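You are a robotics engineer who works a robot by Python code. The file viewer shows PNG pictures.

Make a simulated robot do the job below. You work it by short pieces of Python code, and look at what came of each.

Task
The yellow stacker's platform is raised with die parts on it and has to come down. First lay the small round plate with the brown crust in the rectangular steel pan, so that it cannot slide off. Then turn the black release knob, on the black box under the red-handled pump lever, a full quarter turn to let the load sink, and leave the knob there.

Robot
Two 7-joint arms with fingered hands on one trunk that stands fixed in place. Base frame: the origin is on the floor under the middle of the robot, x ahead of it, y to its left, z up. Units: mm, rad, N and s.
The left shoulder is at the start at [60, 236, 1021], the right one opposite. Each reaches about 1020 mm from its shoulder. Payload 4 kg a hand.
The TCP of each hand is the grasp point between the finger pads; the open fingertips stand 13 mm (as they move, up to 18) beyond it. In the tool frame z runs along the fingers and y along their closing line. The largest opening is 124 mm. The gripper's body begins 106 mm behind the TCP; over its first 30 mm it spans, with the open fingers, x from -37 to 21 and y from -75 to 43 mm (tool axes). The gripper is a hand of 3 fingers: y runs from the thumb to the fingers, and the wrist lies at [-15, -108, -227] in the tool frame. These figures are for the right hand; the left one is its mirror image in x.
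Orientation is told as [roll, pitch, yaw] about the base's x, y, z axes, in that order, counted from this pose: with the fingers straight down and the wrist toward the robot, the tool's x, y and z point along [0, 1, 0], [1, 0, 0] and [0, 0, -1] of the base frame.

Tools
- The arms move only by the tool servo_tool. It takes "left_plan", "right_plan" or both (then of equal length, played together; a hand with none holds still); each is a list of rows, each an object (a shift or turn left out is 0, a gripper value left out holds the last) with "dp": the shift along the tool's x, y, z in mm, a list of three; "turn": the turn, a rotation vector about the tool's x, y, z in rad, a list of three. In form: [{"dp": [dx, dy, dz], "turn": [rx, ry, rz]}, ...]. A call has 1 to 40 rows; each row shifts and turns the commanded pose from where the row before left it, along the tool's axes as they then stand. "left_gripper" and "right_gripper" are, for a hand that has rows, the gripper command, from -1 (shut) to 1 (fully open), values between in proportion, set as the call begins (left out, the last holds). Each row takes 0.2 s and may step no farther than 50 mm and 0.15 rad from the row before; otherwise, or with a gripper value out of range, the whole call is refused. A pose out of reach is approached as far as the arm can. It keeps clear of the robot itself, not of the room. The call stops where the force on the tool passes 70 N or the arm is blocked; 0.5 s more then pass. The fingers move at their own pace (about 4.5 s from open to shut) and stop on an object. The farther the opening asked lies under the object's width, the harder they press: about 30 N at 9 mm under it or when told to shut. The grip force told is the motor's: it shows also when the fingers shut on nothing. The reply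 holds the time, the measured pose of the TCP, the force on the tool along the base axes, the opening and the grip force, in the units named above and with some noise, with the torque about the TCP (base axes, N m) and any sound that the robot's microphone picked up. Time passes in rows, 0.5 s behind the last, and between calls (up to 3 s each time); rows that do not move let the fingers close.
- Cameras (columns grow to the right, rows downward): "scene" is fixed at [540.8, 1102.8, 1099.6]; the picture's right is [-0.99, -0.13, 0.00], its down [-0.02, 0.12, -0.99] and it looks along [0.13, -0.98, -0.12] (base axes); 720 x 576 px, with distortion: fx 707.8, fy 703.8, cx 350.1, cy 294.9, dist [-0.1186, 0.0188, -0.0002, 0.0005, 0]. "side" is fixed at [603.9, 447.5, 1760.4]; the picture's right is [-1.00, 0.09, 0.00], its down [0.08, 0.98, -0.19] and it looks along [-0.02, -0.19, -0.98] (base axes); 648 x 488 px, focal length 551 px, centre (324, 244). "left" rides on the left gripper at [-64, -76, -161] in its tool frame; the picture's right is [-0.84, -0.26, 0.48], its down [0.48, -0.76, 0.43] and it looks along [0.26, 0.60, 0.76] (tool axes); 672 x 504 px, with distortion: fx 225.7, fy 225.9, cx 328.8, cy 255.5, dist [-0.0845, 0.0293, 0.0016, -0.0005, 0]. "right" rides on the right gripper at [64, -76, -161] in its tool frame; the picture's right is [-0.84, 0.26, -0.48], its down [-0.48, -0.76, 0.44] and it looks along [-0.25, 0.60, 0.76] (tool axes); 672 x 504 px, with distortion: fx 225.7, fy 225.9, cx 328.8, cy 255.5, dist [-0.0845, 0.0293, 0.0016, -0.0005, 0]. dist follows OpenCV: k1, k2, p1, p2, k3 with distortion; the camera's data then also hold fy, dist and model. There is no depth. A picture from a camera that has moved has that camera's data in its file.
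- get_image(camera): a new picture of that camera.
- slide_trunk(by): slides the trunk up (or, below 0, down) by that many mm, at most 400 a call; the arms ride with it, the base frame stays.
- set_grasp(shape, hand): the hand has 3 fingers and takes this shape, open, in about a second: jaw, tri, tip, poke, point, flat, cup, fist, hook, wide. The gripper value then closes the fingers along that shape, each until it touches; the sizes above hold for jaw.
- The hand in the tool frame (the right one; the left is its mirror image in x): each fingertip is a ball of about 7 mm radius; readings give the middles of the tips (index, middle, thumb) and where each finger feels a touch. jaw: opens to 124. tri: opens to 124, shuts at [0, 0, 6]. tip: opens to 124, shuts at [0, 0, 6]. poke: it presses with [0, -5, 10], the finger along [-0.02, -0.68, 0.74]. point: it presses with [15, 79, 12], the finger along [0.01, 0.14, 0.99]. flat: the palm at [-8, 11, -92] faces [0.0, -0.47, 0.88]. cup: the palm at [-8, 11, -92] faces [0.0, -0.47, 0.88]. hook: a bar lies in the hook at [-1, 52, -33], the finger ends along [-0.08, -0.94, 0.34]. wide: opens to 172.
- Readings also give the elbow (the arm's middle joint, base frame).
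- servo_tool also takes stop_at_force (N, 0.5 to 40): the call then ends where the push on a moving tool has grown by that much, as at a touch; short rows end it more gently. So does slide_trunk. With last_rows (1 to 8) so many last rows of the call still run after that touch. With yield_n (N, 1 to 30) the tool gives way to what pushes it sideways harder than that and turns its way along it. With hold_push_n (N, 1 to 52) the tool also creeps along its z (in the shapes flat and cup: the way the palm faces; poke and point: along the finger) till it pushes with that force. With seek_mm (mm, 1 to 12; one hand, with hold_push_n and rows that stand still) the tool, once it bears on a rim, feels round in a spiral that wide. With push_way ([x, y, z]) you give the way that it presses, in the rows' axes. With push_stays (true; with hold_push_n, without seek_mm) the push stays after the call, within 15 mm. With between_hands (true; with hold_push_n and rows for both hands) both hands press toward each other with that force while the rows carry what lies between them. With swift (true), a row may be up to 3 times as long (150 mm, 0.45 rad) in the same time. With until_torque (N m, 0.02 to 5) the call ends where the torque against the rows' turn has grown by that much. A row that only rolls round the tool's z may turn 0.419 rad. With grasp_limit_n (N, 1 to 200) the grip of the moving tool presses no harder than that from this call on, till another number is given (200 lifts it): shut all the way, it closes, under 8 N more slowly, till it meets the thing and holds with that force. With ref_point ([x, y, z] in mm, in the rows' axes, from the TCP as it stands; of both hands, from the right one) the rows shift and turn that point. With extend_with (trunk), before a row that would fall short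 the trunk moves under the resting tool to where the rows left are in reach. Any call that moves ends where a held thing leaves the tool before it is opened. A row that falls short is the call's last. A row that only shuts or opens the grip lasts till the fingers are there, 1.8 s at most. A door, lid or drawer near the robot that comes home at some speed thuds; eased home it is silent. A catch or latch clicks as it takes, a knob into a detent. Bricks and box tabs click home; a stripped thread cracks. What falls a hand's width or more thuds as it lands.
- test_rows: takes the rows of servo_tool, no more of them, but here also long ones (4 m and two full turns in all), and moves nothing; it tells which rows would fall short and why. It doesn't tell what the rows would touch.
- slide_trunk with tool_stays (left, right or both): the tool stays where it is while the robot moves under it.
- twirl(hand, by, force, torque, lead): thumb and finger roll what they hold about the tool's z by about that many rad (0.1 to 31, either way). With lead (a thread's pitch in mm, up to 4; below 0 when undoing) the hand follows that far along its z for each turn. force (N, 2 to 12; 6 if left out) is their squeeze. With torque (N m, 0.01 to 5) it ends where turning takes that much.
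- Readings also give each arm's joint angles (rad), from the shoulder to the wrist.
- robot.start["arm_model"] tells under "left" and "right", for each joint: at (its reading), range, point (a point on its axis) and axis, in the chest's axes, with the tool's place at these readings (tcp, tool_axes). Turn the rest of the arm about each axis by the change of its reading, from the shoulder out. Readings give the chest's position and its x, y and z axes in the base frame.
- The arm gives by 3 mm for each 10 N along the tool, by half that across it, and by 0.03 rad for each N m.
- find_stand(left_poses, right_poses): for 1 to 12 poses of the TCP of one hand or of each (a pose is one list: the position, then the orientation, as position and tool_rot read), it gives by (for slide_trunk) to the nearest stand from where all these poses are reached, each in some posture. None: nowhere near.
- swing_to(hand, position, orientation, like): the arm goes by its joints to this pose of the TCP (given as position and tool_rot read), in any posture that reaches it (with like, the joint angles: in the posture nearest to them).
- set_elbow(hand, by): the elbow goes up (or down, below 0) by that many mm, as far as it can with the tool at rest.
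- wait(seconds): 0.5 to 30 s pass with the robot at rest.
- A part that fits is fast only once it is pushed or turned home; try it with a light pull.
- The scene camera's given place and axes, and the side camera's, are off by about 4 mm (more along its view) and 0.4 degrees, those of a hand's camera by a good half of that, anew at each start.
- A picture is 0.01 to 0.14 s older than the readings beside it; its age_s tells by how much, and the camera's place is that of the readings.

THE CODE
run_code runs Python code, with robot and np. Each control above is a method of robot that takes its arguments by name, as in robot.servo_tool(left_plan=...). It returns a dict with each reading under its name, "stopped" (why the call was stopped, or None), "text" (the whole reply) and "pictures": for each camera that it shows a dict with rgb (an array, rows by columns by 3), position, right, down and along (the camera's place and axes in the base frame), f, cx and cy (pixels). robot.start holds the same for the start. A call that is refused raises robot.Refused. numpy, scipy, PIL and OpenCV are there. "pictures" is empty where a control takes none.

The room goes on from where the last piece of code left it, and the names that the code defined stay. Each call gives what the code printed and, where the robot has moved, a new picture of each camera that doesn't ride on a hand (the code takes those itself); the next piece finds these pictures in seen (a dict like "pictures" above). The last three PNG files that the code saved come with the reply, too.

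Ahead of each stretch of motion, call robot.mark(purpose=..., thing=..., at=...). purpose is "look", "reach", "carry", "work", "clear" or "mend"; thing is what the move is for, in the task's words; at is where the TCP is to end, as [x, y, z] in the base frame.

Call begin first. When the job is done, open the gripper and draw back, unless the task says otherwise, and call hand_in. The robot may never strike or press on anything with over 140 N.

Request:
begin()

```text
The code runs in /workdir/runs/start0.
t: 0.0
left_position: [429.7, 529.8, 1125.9]
left_tool_rot: [0.0, 0.0, 0.0]
left_force: [1.2, 0.2, 0.1]
left_wrist_torque: [-0.04, -0.01, -0.01]
left_opening: 123.5
left_grasp_force: 0.0
left_shape: jaw
left_fingertips: [[-7.1, 69.1, 4.8], [9.8, 69.1, 5.4], [0.4, -68.9, 1.7]]
left_joint angles: [0.309, -0.255, -0.216, 1.861, 0.028, 0.81, -0.67]
left_elbow: [-4.9, 357.2, 1394.1]
right_position: [646.0, 54.2, 1074.6]
right_tool_rot: [-0.002, 0.003, -0.001]
right_force: [-0.3, 0.2, -0.1]
right_wrist_torque: [-0.02, 0.01, 0.0]
right_opening: 124.0
right_grasp_force: 0.0
right_shape: jaw
right_fingertips: [[8.6, 69.5, 5.1], [-8.2, 68.7, 6.1], [0.0, -68.4, 2.1]]
right_joint angles: [-0.883, 0.597, -0.363, 1.497, -0.602, 0.778, 0.871]
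right_elbow: [231.0, -167.3, 1374.4]
trunk travel left (down, up): [-384.0, 206.0]
chest position: [2.3, 1.9, 1020.1]
chest axes: [[1.0, 0.0, -0.0013], [0.0, 1.0, -0.0012], [0.0013, 0.0012, 1.0]]
at 0 s; pictures: scene, side
```

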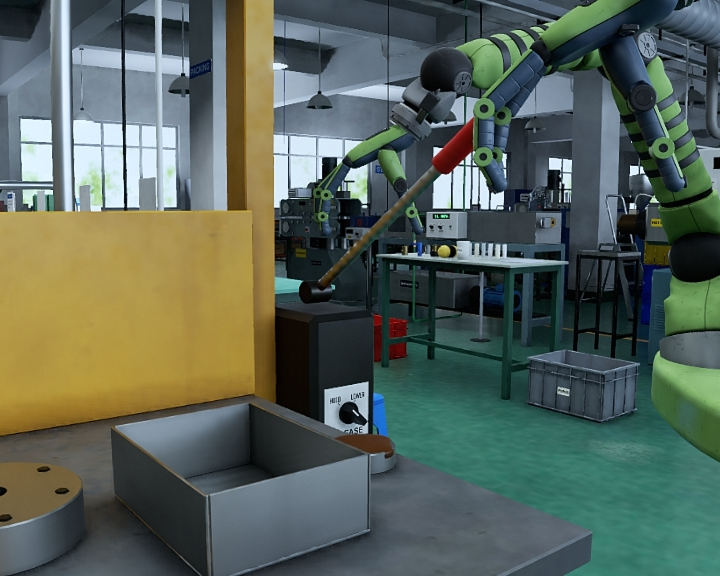

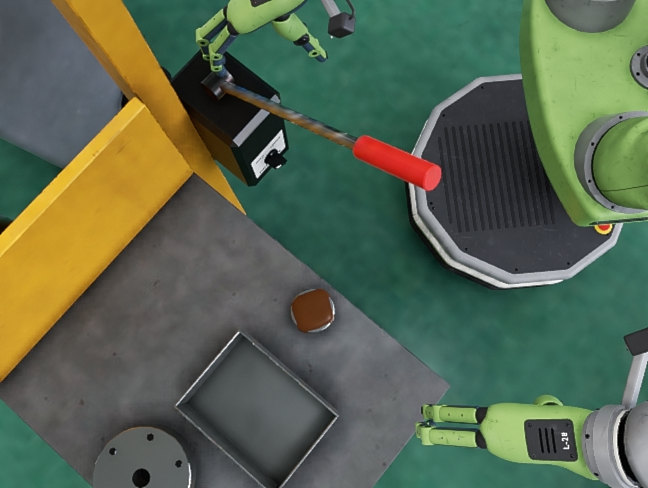

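```python
import cv2, json
from PIL import Image
print(robot.start.keys())
print(robot.start['arm_model'])
P={}
for c in ['scene','side','left','right']:
    r=robot.get_image(camera=c)
    P[c]=r['pictures'][c]
    print(c,{k:v for k,v in P[c].items() if k!='rgb'})
    Image.fromarray(P[c]['rgb']).save(f'{c}0.png')
```

```text
dict_keys(['stopped', 'text', 't', 'left_position', 'left_tool_rot', 'left_force', 'left_wrist_torque', 'left_opening', 'left_grasp_force', 'left_shape', 'left_fingertips', 'left_joint angles', 'left_elbow', 'right_position', 'right_tool_rot', 'right_force', 'right_wrist_torque', 'right_opening', 'right_grasp_force', 'right_shape', 'right_fingertips', 'right_joint angles', 'right_elbow', 'trunk travel left (down, up)', 'chest position', 'chest axes', 'pictures', 'arm_model'])
{'left': {'at': [0.30927, -0.25482, -0.2166, 1.86122, 0.02775, 0.81053, -0.66951], 'range': [[-2.25147, 2.25147], [-1.46608, 2.05949], [-2.56563, 2.56563], [0.03491, 2.56563], [-2.86234, 2.86234], [-2.00713, 2.00713], [-3.00197, 3.00197]], 'point': [[58.9, 175.6, -161.1], [58.7, 234.4, 0.6], [29.9, 265.3, 112.2], [-4.4, 358.7, 375.0], [99.1, 428.1, 386.4], [318.6, 541.7, 334.3], [360.8, 541.8, 278.4]], 'axis': [[-0.0012, 0.3418, 0.9398], [-0.304, 0.8952, -0.326], [0.2413, -0.2587, -0.9354], [-0.495, 0.7962, -0.3479], [-0.8689, -0.4499, 0.2064], [-0.495, 0.7847, -0.3732], [-0.6031, -0.0011, 0.7977]], 'slides': [False, False, False, False, False, False, False], 'tcp': [426.5, 526.9, 107.7], 'tool_axes': [[0.0001, 1.0, 0.0014], [1.0, -0.0001, 0.0016], [0.0016, 0.0014, -1.0]]}, 'right': {'at': [-0.88244, 0.5962, -0.36268, 1.49714, -0.60214, 0.77842, 0.87127], 'range': [[-2.25147, 2.25147], [-1.46608, 2.05949], [-2.56563, 2.56563], [0.03491, 2.56563], [-2.86234, 2.86234], [-2.00713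, 2.00713], [-3.00197, 3.00197]], 'point': [[58.9, -177.6, -161.5], [58.7, -236.8, 0.1], [101.1, -222.2, 110.6], [230.1, -167.3, 354.2], [335.8, -100.1, 356.5], [535.3, 35.7, 282.1], [577.5, 35.7, 226.2]], 'axis': [[0.0012, 0.344, -0.939], [-0.7726, 0.5965, 0.2176], [0.3555, 0.1225, 0.9266], [-0.5357, 0.8391, 0.0946], [0.7901, 0.5376, -0.2947], [-0.6103, 0.6445, -0.4606], [0.603, 0.001, -0.7977]], 'slides': [False, False, False, False, False, False, False], 'tcp': [643.2, 51.0, 55.5], 'tool_axes': [[0.0, 1.0, 0.0012], [1.0, 0.0, 0.0015], [0.0015, 0.0012, -1.0]]}}
scene {'position': array([ 540.8, 1102.8, 1099.6]), 'right': array([-0.9913, -0.1314,  0.    ]), 'down': array([-0.0155,  0.1171, -0.993 ]), 'along': array([ 0.1304, -0.9844, -0.1181]), 'f': 707.8, 'cx': 350.1, 'cy': 294.9, 'fy': 703.8, 'dist': array([-0.1186,  0.0188, -0.0002,  0.0005,  0.    ]), 'model': 'radial', 'age_s': 0.041}
side {'position': array([ 603.9,  447.5, 1760.4]), 'right': array([-0.9963,  0.0859,  0.    ]), 'down': array([ 0.0843,  0.9783, -0.1893]), 'along': array([-0.0163, -0.1886, -0.9819]), 'f': 550.7, 'cx': 324.0, 'cy': 244.0, 'age_s': 0.077}
left {'position': array([ 352.7,  465.3, 1285.9]), 'right': array([-0.2575, -0.837 , -0.4828]), 'down': array([-0.7599,  0.484 , -0.434 ]), 'along': array([ 0.5969,  0.2551, -0.7606]), 'f': 225.7, 'cx': 328.8, 'cy': 255.5, 'fy': 225.9, 'dist': array([-0.0845,  0.0293,  0.0016, -0.0005,  0.    ]), 'model': 'radial', 'age_s': 0.048}
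right {'position': array([ 569.7,  116.6, 1234.9]), 'right': array([ 0.2571, -0.8364,  0.4842]), 'down': array([-0.759 , -0.4849, -0.4346]), 'along': array([ 0.5982, -0.2557, -0.7595]), 'f': 225.7, 'cx': 328.8, 'cy': 255.5, 'fy': 225.9, 'dist': array([-0.0845,  0.0293,  0.0016, -0.0005,  0.    ]), 'model': 'radial', 'age_s': 0.034}
at 0 s; pictures: side0.png, left0.png, right0.png
```

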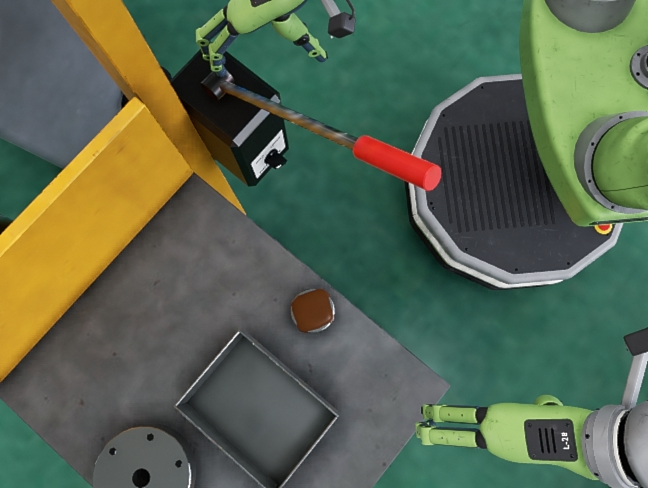

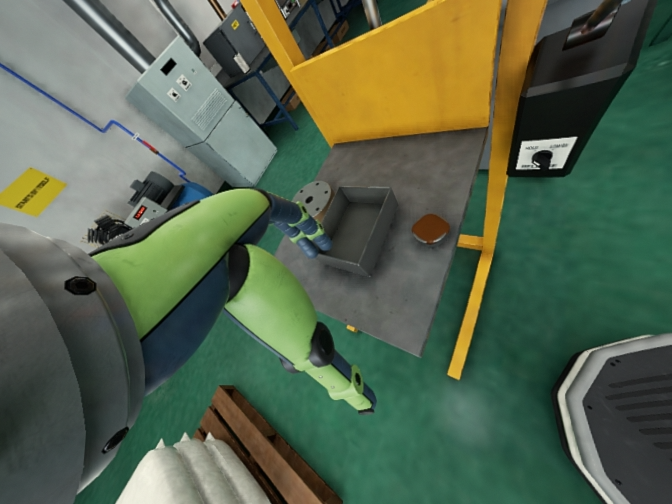

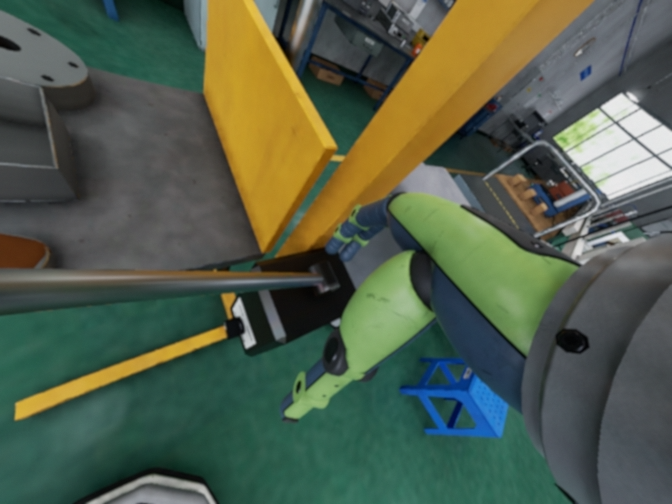

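```python
def crop(pic,box,s,name,grid=10):
    im=Image.fromarray(pic['rgb']).crop(box); im=im.resize((im.width*s,im.height*s),Image.BICUBIC)
    a=np.array(im).copy()
    if grid:
        for x in range((box[0]//grid+1)*grid,box[2],grid):
            X=int((x-box[0]+0.5)*s); cv2.line(a,(X,0),(X,8),(255,255,0),1); cv2.putText(a,str(x),(X-12,20),0,0.35,(255,255,0),1)
        for y in range((box[1]//grid+1)*grid,box[3],grid):
            Y=int((y-box[1]+0.5)*s); cv2.line(a,(0,Y),(8,Y),(255,255,0),1); cv2.putText(a,str(y),(10,Y+4),0,0.35,(255,255,0),1)
    Image.fromarray(a).save(name)
def avg(c,n=6):
    ps=[robot.get_image(camera=c)['pictures'][c] for i in range(n)]
    p=dict(ps[-1]); p['rgb']=np.mean([q['rgb'] for q in ps],0).round().astype(np.uint8); return p
for c in P: P[c]=avg(c)
crop(P['scene'],(300,370,410,490),8,'a.png')
crop(P['side'],(270,270,360,350),10,'b.png')
crop(P['left'],(500,115,600,190),10,'c.png')
```

```text
at 0 s; pictures: a.png, b.png, c.png
```

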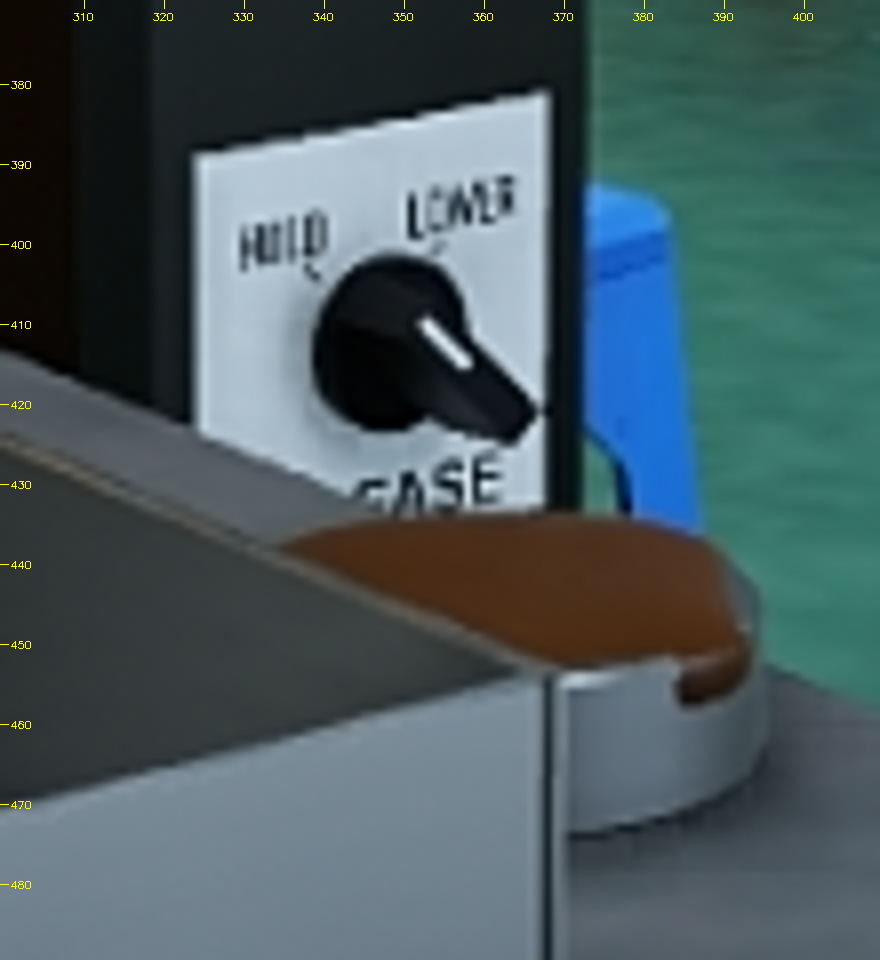

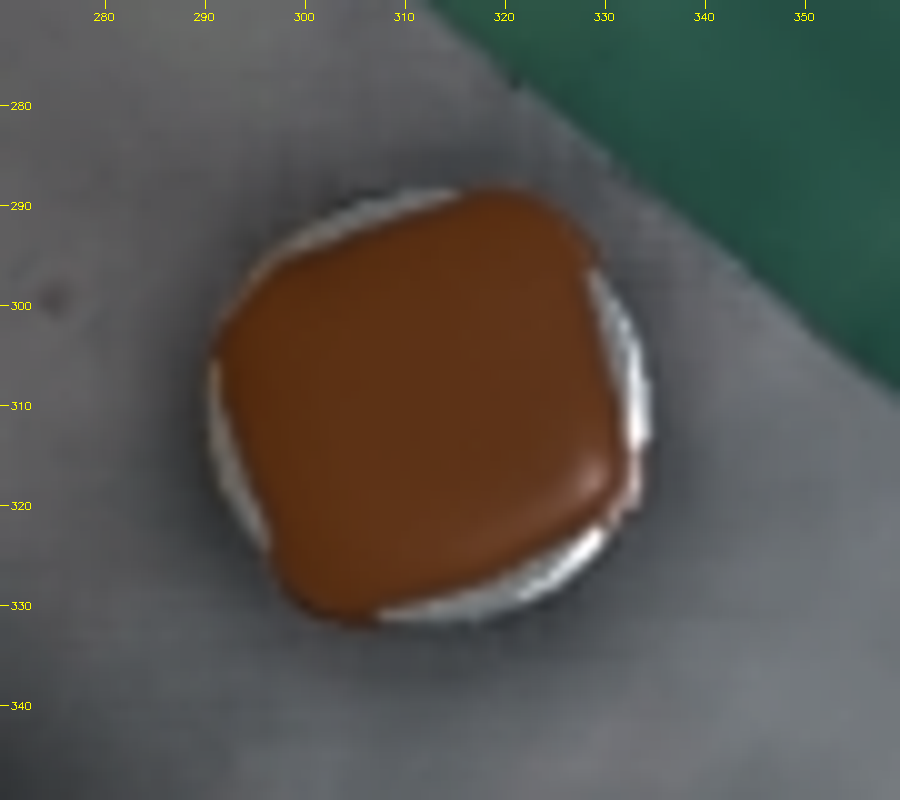

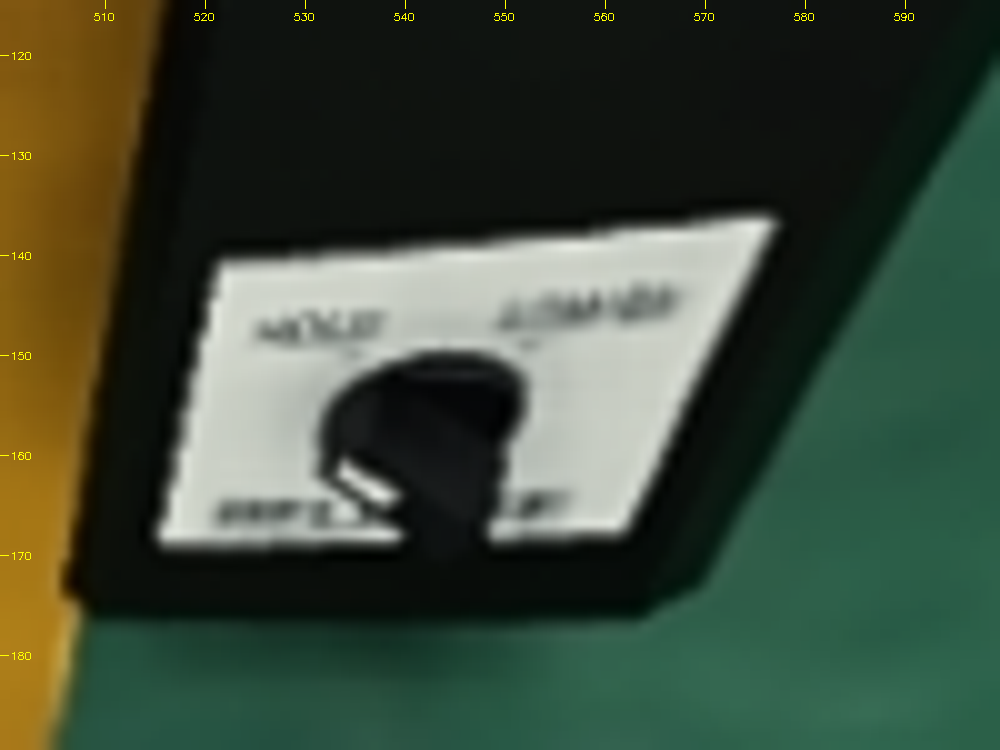

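```python
crop(P['side'],(225,105,315,195),10,'a.png')
crop(P['right'],(200,275,300,365),10,'b.png')
crop(P['left'],(290,165,470,295),6,'c.png')
```

```text
at 0 s; pictures: a.png, b.png, c.png
```

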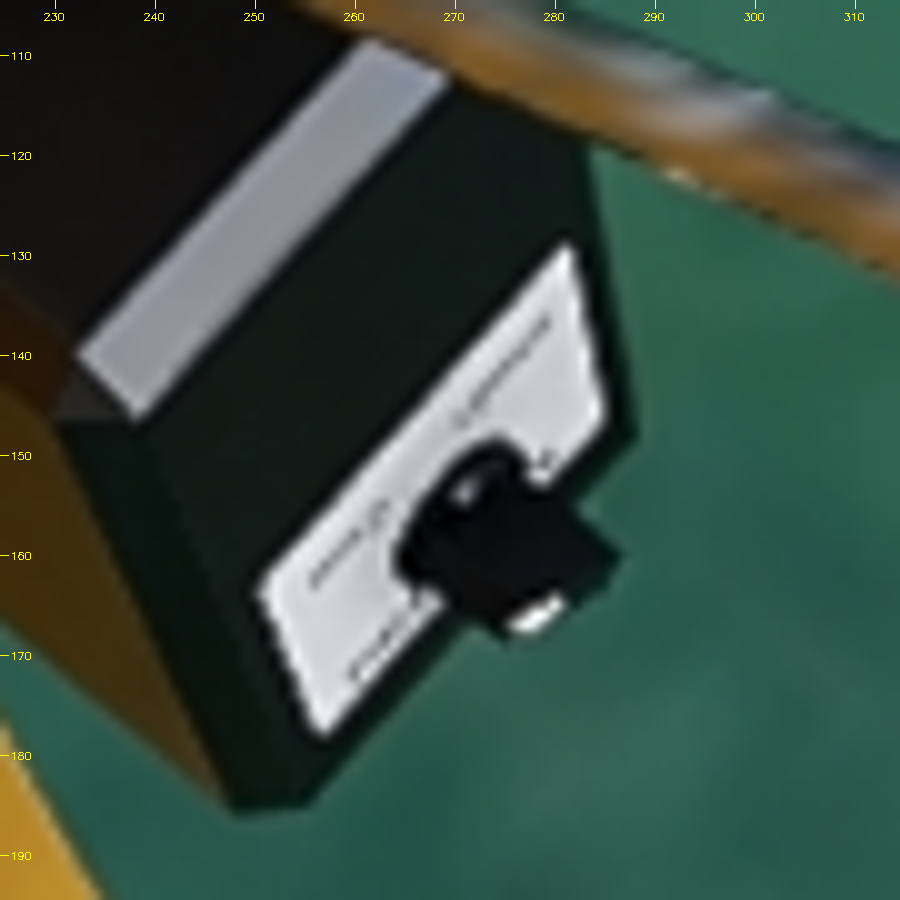

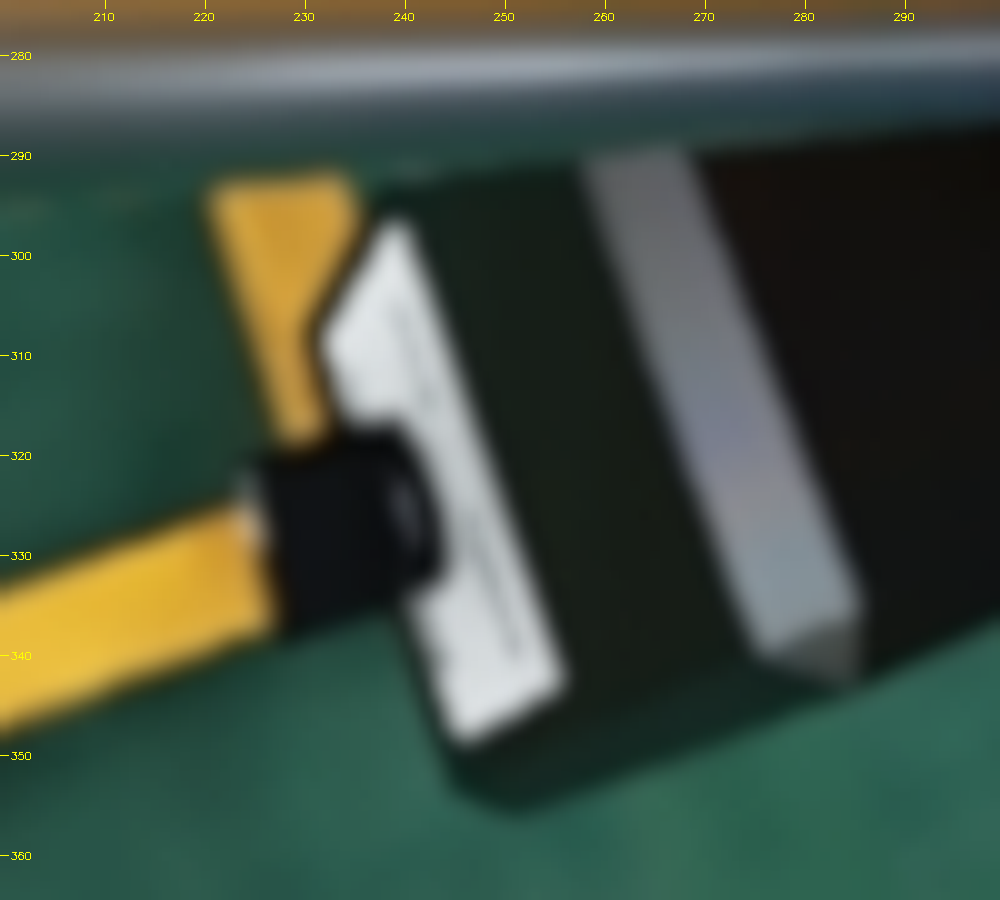

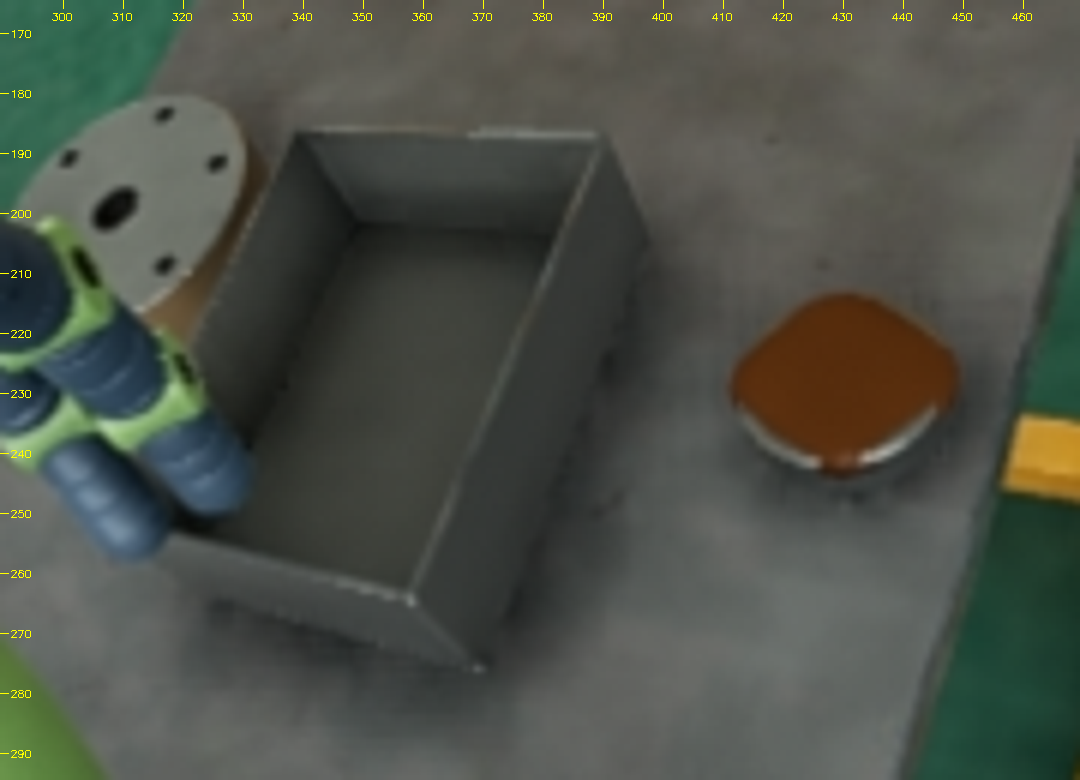

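```python
crop(P['side'],(160,315,360,488),5,'a.png')
crop(P['scene'],(90,385,410,576),4,'b.png',20)
crop(P['scene'],(270,90,520,340),4,'c.png',20)
```

```text
at 0 s; pictures: a.png, b.png, c.png
```

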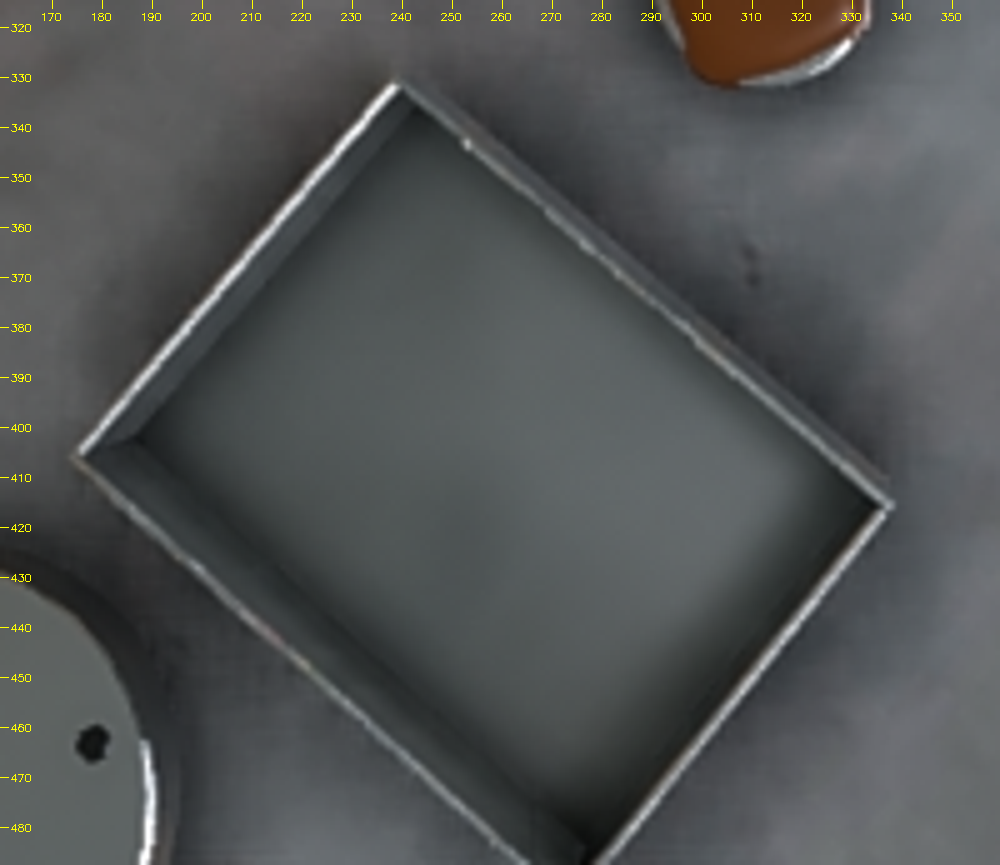

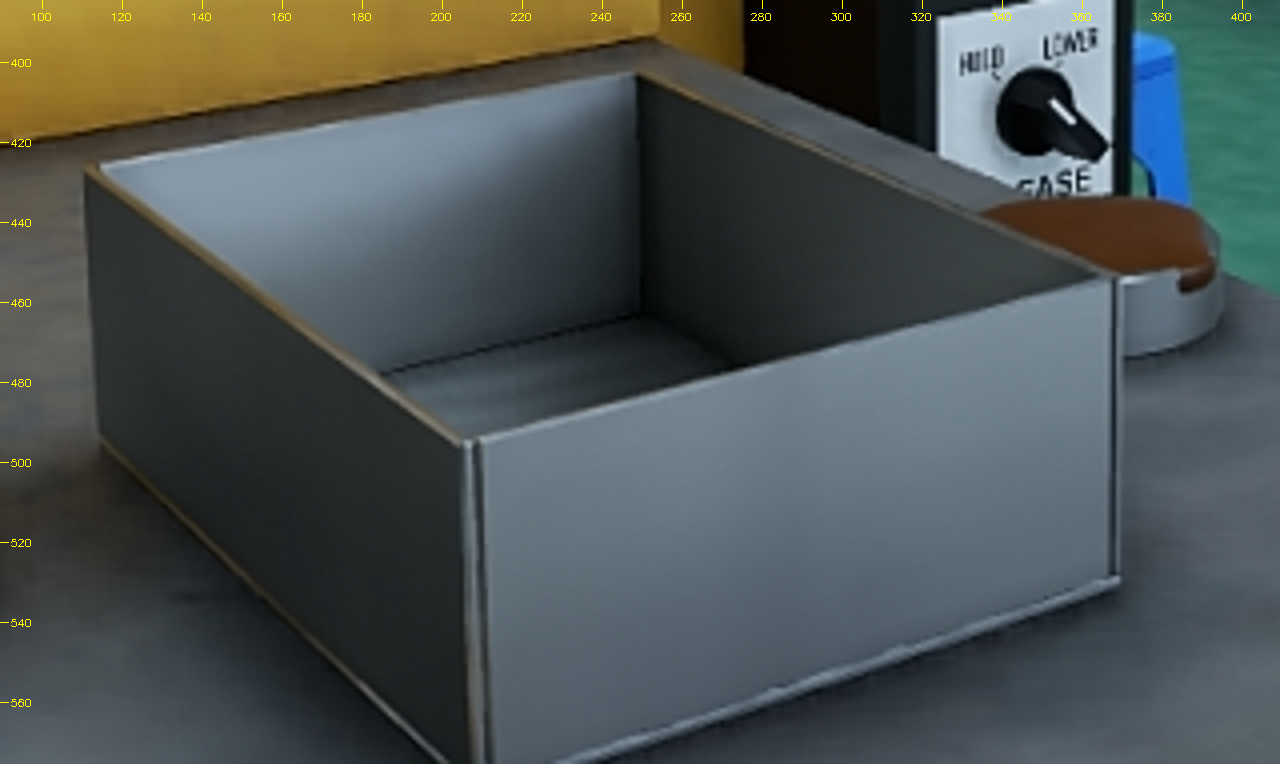

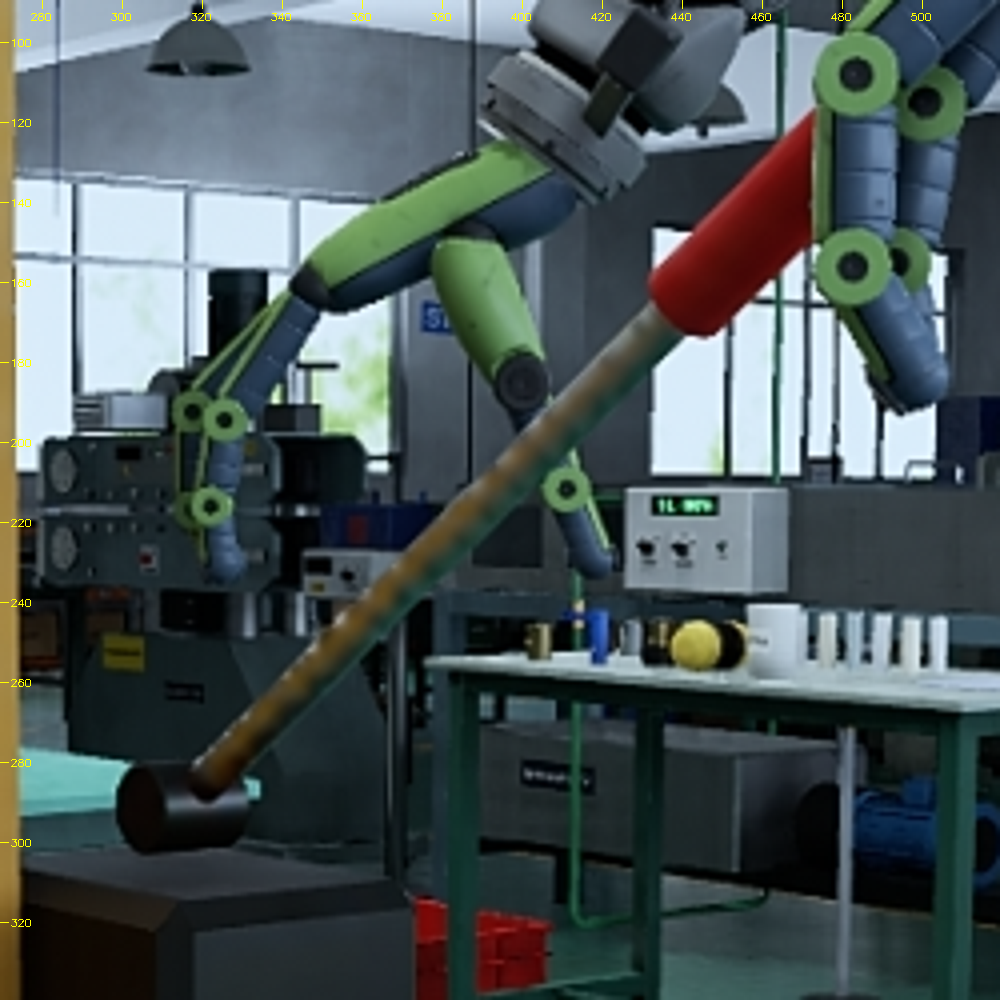

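```python
from scipy.spatial.transform import Rotation as Rot
from scipy.optimize import least_squares
np.set_printoptions(precision=2,suppress=True,linewidth=150)
def camR(p): 
    M=np.array([p['right'],p['down'],p['along']]); U,_,Vt=np.linalg.svd(M); return U@Vt
def proj(p,X,d=None):
    R=camR(p); c=np.array(p['position'],float)
    q=(np.atleast_2d(X)-c)@R.T
    if d is not None: q=Rot.from_rotvec(d[3:]).apply(q-d[:3])
    x=q[:,0]/q[:,2]; y=q[:,1]/q[:,2]
    if 'dist' in p:
        k1,k2,p1,p2,k3=p['dist']; r=x*x+y*y; g=1+k1*r+k2*r*r+k3*r**3
        x,y=x*g+2*p1*x*y+p2*(r+2*x*x), y*g+p1*(r+2*y*y)+2*p2*x*y
    return np.c_[p['f']*x+p['cx'],p.get('fy',p['f'])*y+p['cy']].squeeze()
def ray(p,uv,d=None):
    K=np.array([[p['f'],0,p['cx']],[0,p.get('fy',p['f']),p['cy']],[0,0,1]])
    n=cv2.undistortPointsIter(np.array([[uv]],float),K,np.array(p.get('dist',np.zeros(5))),None,None,(3,100,1e-9))[0,0]
    v=np.r_[n,1]; o=np.zeros(3)
    if d is not None: v=Rot.from_rotvec(d[3:]).inv().apply(v); o=d[:3]
    R=camR(p); v=R.T@v
    return np.array(p['position'])+R.T@o, v/np.linalg.norm(v)
def tri(obs,D={}):
    A=np.zeros((3,3));b=np.zeros(3)
    for c,uv in obs.items():
        o,v=ray(P[c],uv,D.get(c.split('_')[0])); M=np.eye(3)-np.outer(v,v); A+=M;b+=M@o
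    return np.linalg.solve(A,b)
def onz(c,uv,z,D={}):
    o,v=ray(P[c],uv,D.get(c.split('_')[0])); return o+v*(z-o[2])/v[2]
OBS={
'panA':dict(side=(239,331),scene=(248.7,402.5),left=(389.5,186.5)),
'panB':dict(side=(175,406),scene=(112,426.3),left=(339,186)),
'panC':dict(side=(337.5,415.7),scene=(368,453.3),left=(358.2,264.5)),
'panCb':dict(scene=(368.5,530),left=(369.5,276)),
'labTL':dict(side=(250.2,163),scene=(323.7,388.7),left=(521.3,140.5),right=(239.3,295.5)),
'labTR':dict(side=(281.3,128.3),scene=(368.3,380.7),left=(577.5,136),right=(256.2,343)),
'labBL':dict(side=(256.7,178.3),left=(515.2,169.2),right=(231.7,308.5)),
'labBR':dict(side=(285.2,146.3),left=(562.2,168),right=(245.7,349.2)),
'mark':dict(side=(278.2,165.8),scene=(355.2,412.1),left=(536.4,162.8),right=(224.5,325.5)),
'plate':dict(side=(312.4,310.2),left=(430.3,227)),
}
for k,o in OBS.items():
    X=tri(o); print(k,X,{c:(proj(P[c],X)-uv).round(1).tolist() for c,uv in o.items()})
crop(P['right'],(0,0,140,280),4,'a.png',20)
crop(P['side'],(400,370,500,460),8,'b.png')
crop(P['side'],(180,0,340,110),6,'c.png')
```

```text
panA [736.48 405.69 901.63] {'side': [-3.0, -0.8], 'scene': [3.3, -1.0], 'left': [-0.7, 1.4]}
panB [839.03 508.5  900.88] {'side': [-3.2, -1.0], 'scene': [4.5, 0.1], 'left': [-1.0, 1.1]}
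panC [596.33 543.44 900.43] {'side': [-3.0, -1.1], 'scene': [4.4, -0.3], 'left': [-0.9, 0.8]}
panCb [599.57 541.1  830.46] {'scene': [-0.1, -0.0], 'left': [0.0, 0.0]}
labTL [707.25 114.96 843.24] {'side': [-1.5, -0.9], 'scene': [2.1, -0.4], 'left': [-0.5, 1.2], 'right': [-0.0, -0.9]}
labTR [648.5   55.43 842.32] {'side': [-1.4, -0.7], 'scene': [2.0, -0.1], 'left': [-0.1, 0.7], 'right': [-0.3, -1.1]}
labBL [703.87 116.55 763.29] {'side': [-0.5, -1.3], 'left': [0.2, 0.6], 'right': [-0.9, -0.7]}
labBR [645.51  57.83 764.08] {'side': [-0.5, -1.4], 'left': [0.4, 0.6], 'right': [-1.0, -0.8]}
mark [660.96 112.21 808.88] {'side': [-1.5, -0.9], 'scene': [2.5, -0.3], 'left': [-0.5, 1.1], 'right': [0.1, -1.2]}
plate [616.69 380.27 862.78] {'side': [0.2, -1.4], 'left': [-1.1, 0.4]}
at 0 s; pictures: a.png, b.png, c.png
```

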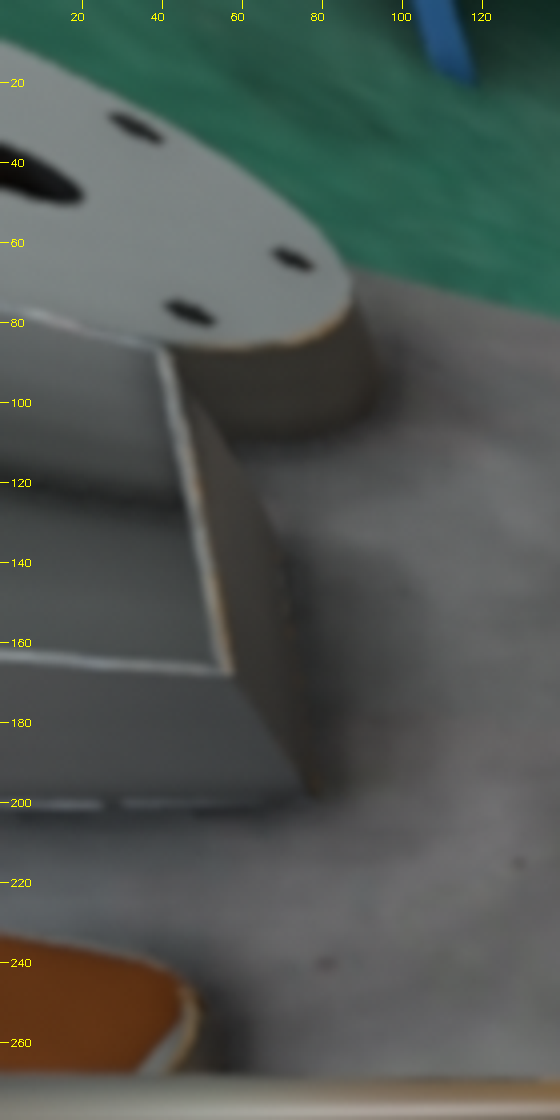

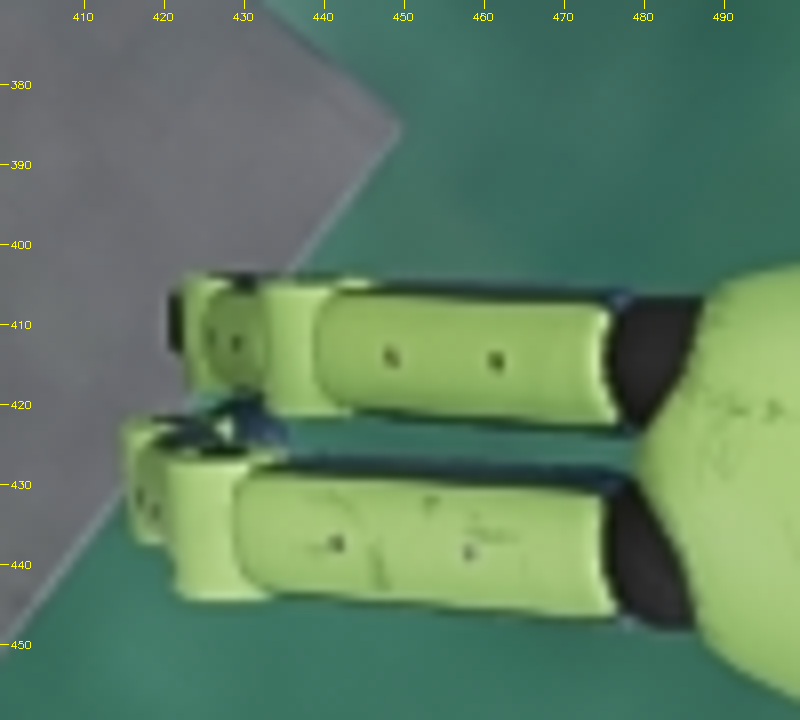

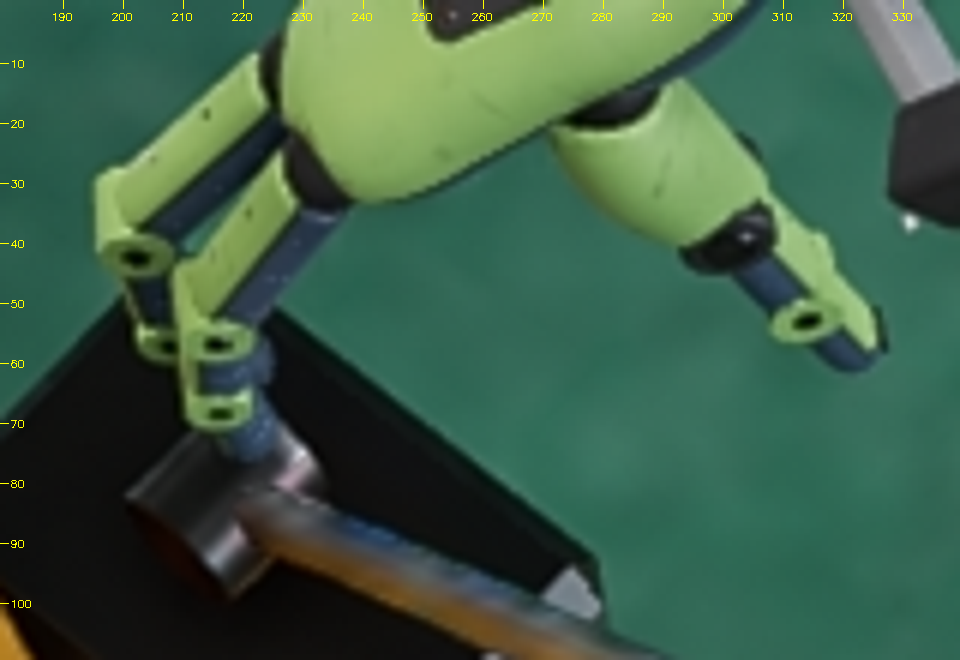

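```python
R0=np.array([[0,1,0],[1,0,0],[0,0,-1.]]).T
def Rof(rpy): return Rot.from_euler('xyz',rpy).as_matrix()@R0
def rpyof(R): return Rot.from_matrix(R@R0.T).as_euler('xyz')
S=robot.start
def tips(r,h): return np.array(r[h+'_position'])+np.array(r[h+'_fingertips'])@Rof(r[h+'_tool_rot']).T
for h in ['left','right']:
    T=tips(S,h)
    for c in P: print(h,c,proj(P[c],T).round(1).tolist())
crop(P['left'],(335,370,395,430),10,'a.png')
crop(P['scene'],(640,130,710,205),10,'b.png')
crop(P['right'],(265,215,385,430),5,'c.png')
```

```text
left scene [[497.1, 185.0], [498.7, 184.9], [675.0, 181.9]]
left side [[423.5, 410.2], [425.2, 425.9], [547.9, 406.4]]
left left [[322.7, 243.9], [309.4, 252.3], [361.6, 400.4]]
left right [[109775.7, 25114.3], [96106.1, 23056.9], [2324.5, 232.0]]
right scene [[325.5, 231.7], [327.9, 232.0], [418.9, 229.6]]
right side [[218.0, 70.4], [218.1, 59.5], [318.4, 55.5]]
right left [[622.9, -62.1], [651.3, -84.8], [1062.4, -266.1]]
right right [[331.1, 243.0], [344.1, 252.2], [291.7, 399.9]]
at 0 s; pictures: a.png, b.png, c.png
```

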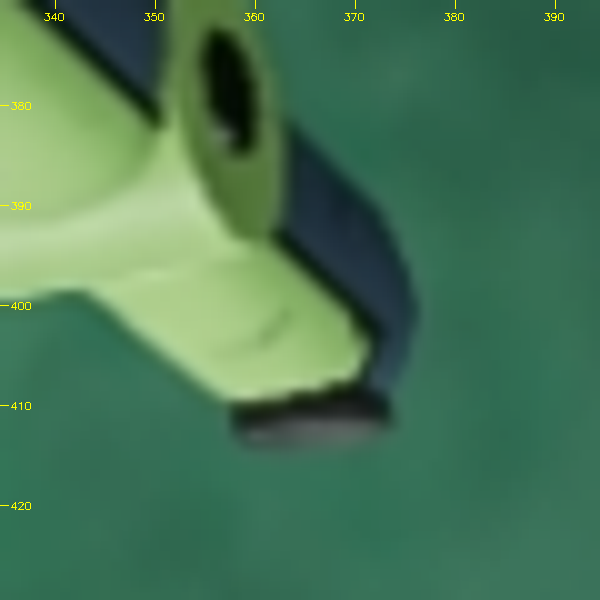

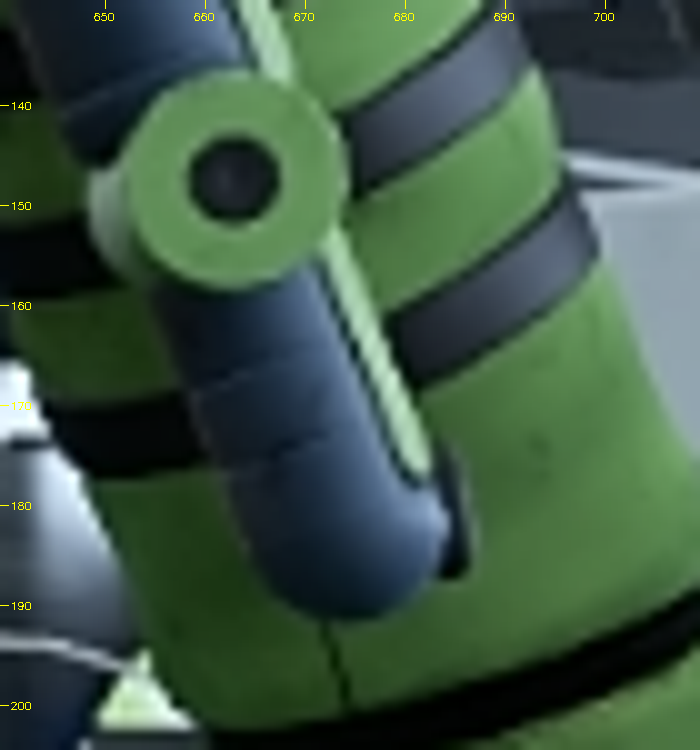

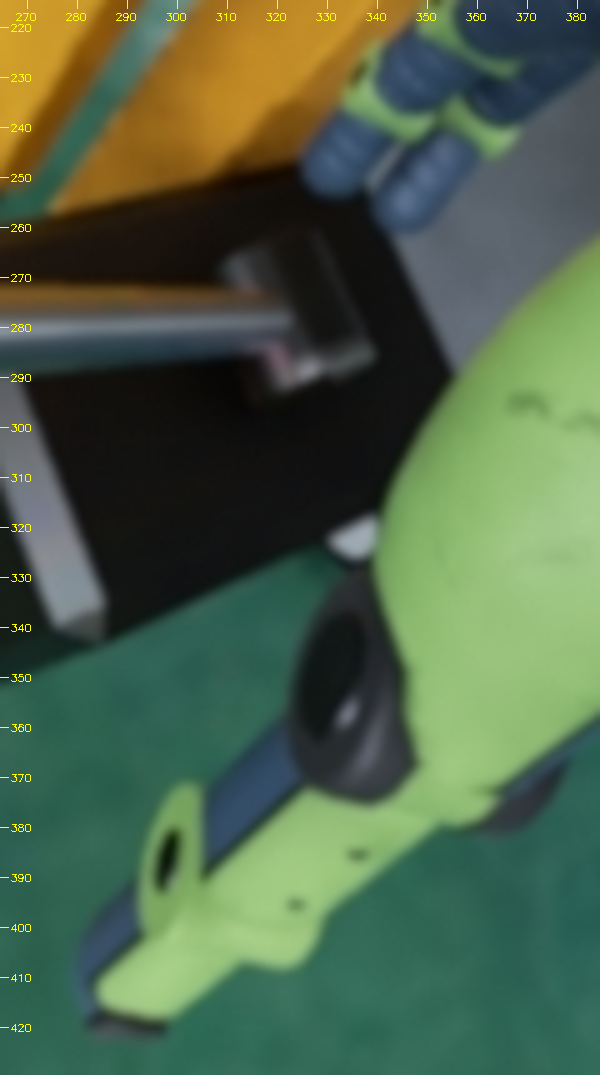

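```python
OBS['panA']['right']=(56.3,167);OBS['panB']['right']=(40,86.3)
OBS['panAb']=dict(right=(79,199),left=(397.5,204.5))
OBS['platC']=dict(side=(450,385.3),scene=(592,532),left=(420,355))
del OBS['plate']
TL=tips(S,'left');TR=tips(S,'right')
KN=[('scene',TL[2],(674,181.3)),('scene',TL[1],(496.5,183.5)),('scene',TR[0],(325.3,231)),('scene',TR[2],(418.3,229.3)),
('side',TR[0],(221,72)),('side',TR[2],(321.5,56.7)),
('left',TL[0],(324.8,243.8)),('left',TL[1],(311.5,251.7)),('left',TL[2],(365,400.5)),
('right',TR[0],(331.3,247.5)),('right',TR[1],(345.3,255)),('right',TR[2],(291,406))]
cams=['scene','side','left','right']
def BA(OBS,KN):
    keys=list(OBS)
    def un(x): return {c:x[6*i:6*i+6] for i,c in enumerate(cams)}, {k:x[24+3*i:27+3*i] for i,k in enumerate(keys)}
    def f(x):
        D,X=un(x); r=[]
        for c in cams:
            s=1 if c in('scene','side') else .6
            r+=list(D[c]/(s*np.array([3,3,6,.005,.005,.005])))
        for k in keys:
            for c,uv in OBS[k].items(): r+=list((proj(P[c],X[k],D[c.split('_')[0]])-uv)/.5)
        for c,T,uv in KN: r+=list((proj(P[c],T,D[c.split('_')[0]])-uv)/1.2)
        return np.array(r)
    x0=np.r_[np.zeros(24),np.concatenate([tri(OBS[k]) for k in keys])]
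    s=least_squares(f,x0,loss='soft_l1',x_scale='jac')
    return un(s.x)
D,X=BA(OBS,KN)
for c in D: print(c,D[c][:3],np.degrees(D[c][3:]))
for k,o in OBS.items(): print(k,X[k],{c:(proj(P[c],X[k],D[c])-uv).round(1).tolist() for c,uv in o.items()})
for c,T,uv in KN: print(c,(proj(P[c],T,D[c])-uv).round(1))
print('lever base',tri(dict(side=(222,85),scene=(321,286)),D),'handle start',tri(dict(side=(358,146),scene=(440,165)),D))
```

```text
scene [3.04 0.27 3.64] [ 0.    0.1  -0.03]
side [-3.13 -1.84  1.29] [ 0.03  0.15 -0.21]
left [-2.1  -0.    0.24] [ 0.13  0.01 -0.04]
right [ 0.21 -3.23  0.56] [-0.11  0.01  0.02]
panA [738.11 404.38 900.25] {'side': [-0.3, -0.2], 'scene': [0.1, 0.1], 'left': [0.7, 0.5], 'right': [-0.0, -0.5]}
panB [840.73 507.61 900.98] {'side': [-0.4, 0.1], 'scene': [0.1, -0.0], 'left': [-0.1, -0.0], 'right': [-0.1, 0.2]}
panC [598.06 543.3  900.51] {'side': [0.0, 0.1], 'scene': [0.1, 0.1], 'left': [-0.0, -0.4]}
panCb [597.53 543.43 832.67] {'scene': [-0.1, -0.1], 'left': [0.1, 0.3]}
labTL [709.3  115.11 843.11] {'side': [0.2, 0.3], 'scene': [-0.2, -0.2], 'left': [-0.1, 0.1], 'right': [0.2, 0.4]}
labTR [650.76  55.62 841.92] {'side': [0.0, 0.4], 'scene': [-0.1, 0.2], 'left': [0.2, -0.5], 'right': [-0.1, 0.1]}
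labBL [708.43 115.8  759.16] {'side': [0.1, 0.0], 'left': [-0.1, -0.0], 'right': [0.1, 0.0]}
labBR [649.73  56.31 758.96] {'side': [0.1, -0.2], 'left': [-0.1, 0.1], 'right': [-0.0, -0.2]}
mark [663.13 112.41 808.68] {'side': [0.1, 0.2], 'scene': [0.2, -0.0], 'left': [-0.2, -0.1], 'right': [0.3, -0.0]}
panAb [739.05 404.21 832.78] {'right': [0.0, -0.0], 'left': [0.0, 0.0]}
platC [408.96 519.34 828.26] {'side': [0.0, -0.5], 'scene': [-0.2, -0.0], 'left': [-0.4, 1.2]}
scene [ 0.7 -0.8]
scene [0.5 0.2]
scene [-0.8  0.3]
scene [-0.1 -0.2]
side [-0.1 -0.3]
side [-0.  -0.5]
left [ 0.1 -0.5]
left [-0.   0.1]
left [-0.1 -0.6]
right [-0.3 -0.9]
right [-1.3  0.8]
right [ 0.2 -0.3]
lever base [727.04  37.74 984.67] handle start [ 547.23  217.94 1155.62]
at 0 s; pictures: none, as the robot has not moved
```

```python
for z in [845,850,855,860]:
    print(z,onz('side',(312.4,310.0),z,D),onz('left',(430.3,227.7),z,D), np.linalg.norm(onz('side',(290.3,310),z,D)-onz('side',(334.4,310),z,D)))
def overlay(c,pts,box,s,name,lines=True):
    p=P[c] if isinstance(c,str) else c
    im=np.array(Image.fromarray(p['rgb']).crop(box).resize(((box[2]-box[0])*s,(box[3]-box[1])*s),Image.BICUBIC)).copy()
    for Q in pts:
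        uv=np.atleast_2d(proj(p,Q,D[c.split('_')[0]])); uv=((uv-box[:2]+.5)*s).round().astype(np.int32)
        if len(uv)>1: cv2.polylines(im,[uv],False,(255,0,255),1)
        else: cv2.circle(im,tuple(int(v) for v in uv[0]),3,(255,0,255),-1)
    Image.fromarray(im).save(name)
th=np.linspace(0,2*np.pi,60)
def circ(c,r,u=np.array([1,0,0.]),v=np.array([0,1,0.])): return np.array(c)+r*(np.outer(np.cos(th),u)+np.outer(np.sin(th),v))
pc=onz('side',(312.4,310.0),852,D)
cs=[circ([*pc[:2],852],36),circ([*pc[:2],831],36)]
overlay('scene',cs,(320,420,410,490),10,'a.png');overlay('left',cs,(400,200,470,260),10,'b.png');overlay('right',cs,(0,220,80,280),10,'c.png')
```

```text
845 [623.13 378.74 845.  ] [625.81 377.78 845.  ] 72.90377496130861
850 [623.04 379.11 850.  ] [622.72 378.8  850.  ] 72.50516731918457
855 [622.95 379.47 855.  ] [619.64 379.81 855.  ] 72.1065596770605
860 [622.86 379.83 860.  ] [616.55 380.82 860.  ] 71.70795203493645
at 0 s; pictures: a.png, b.png, c.png
```

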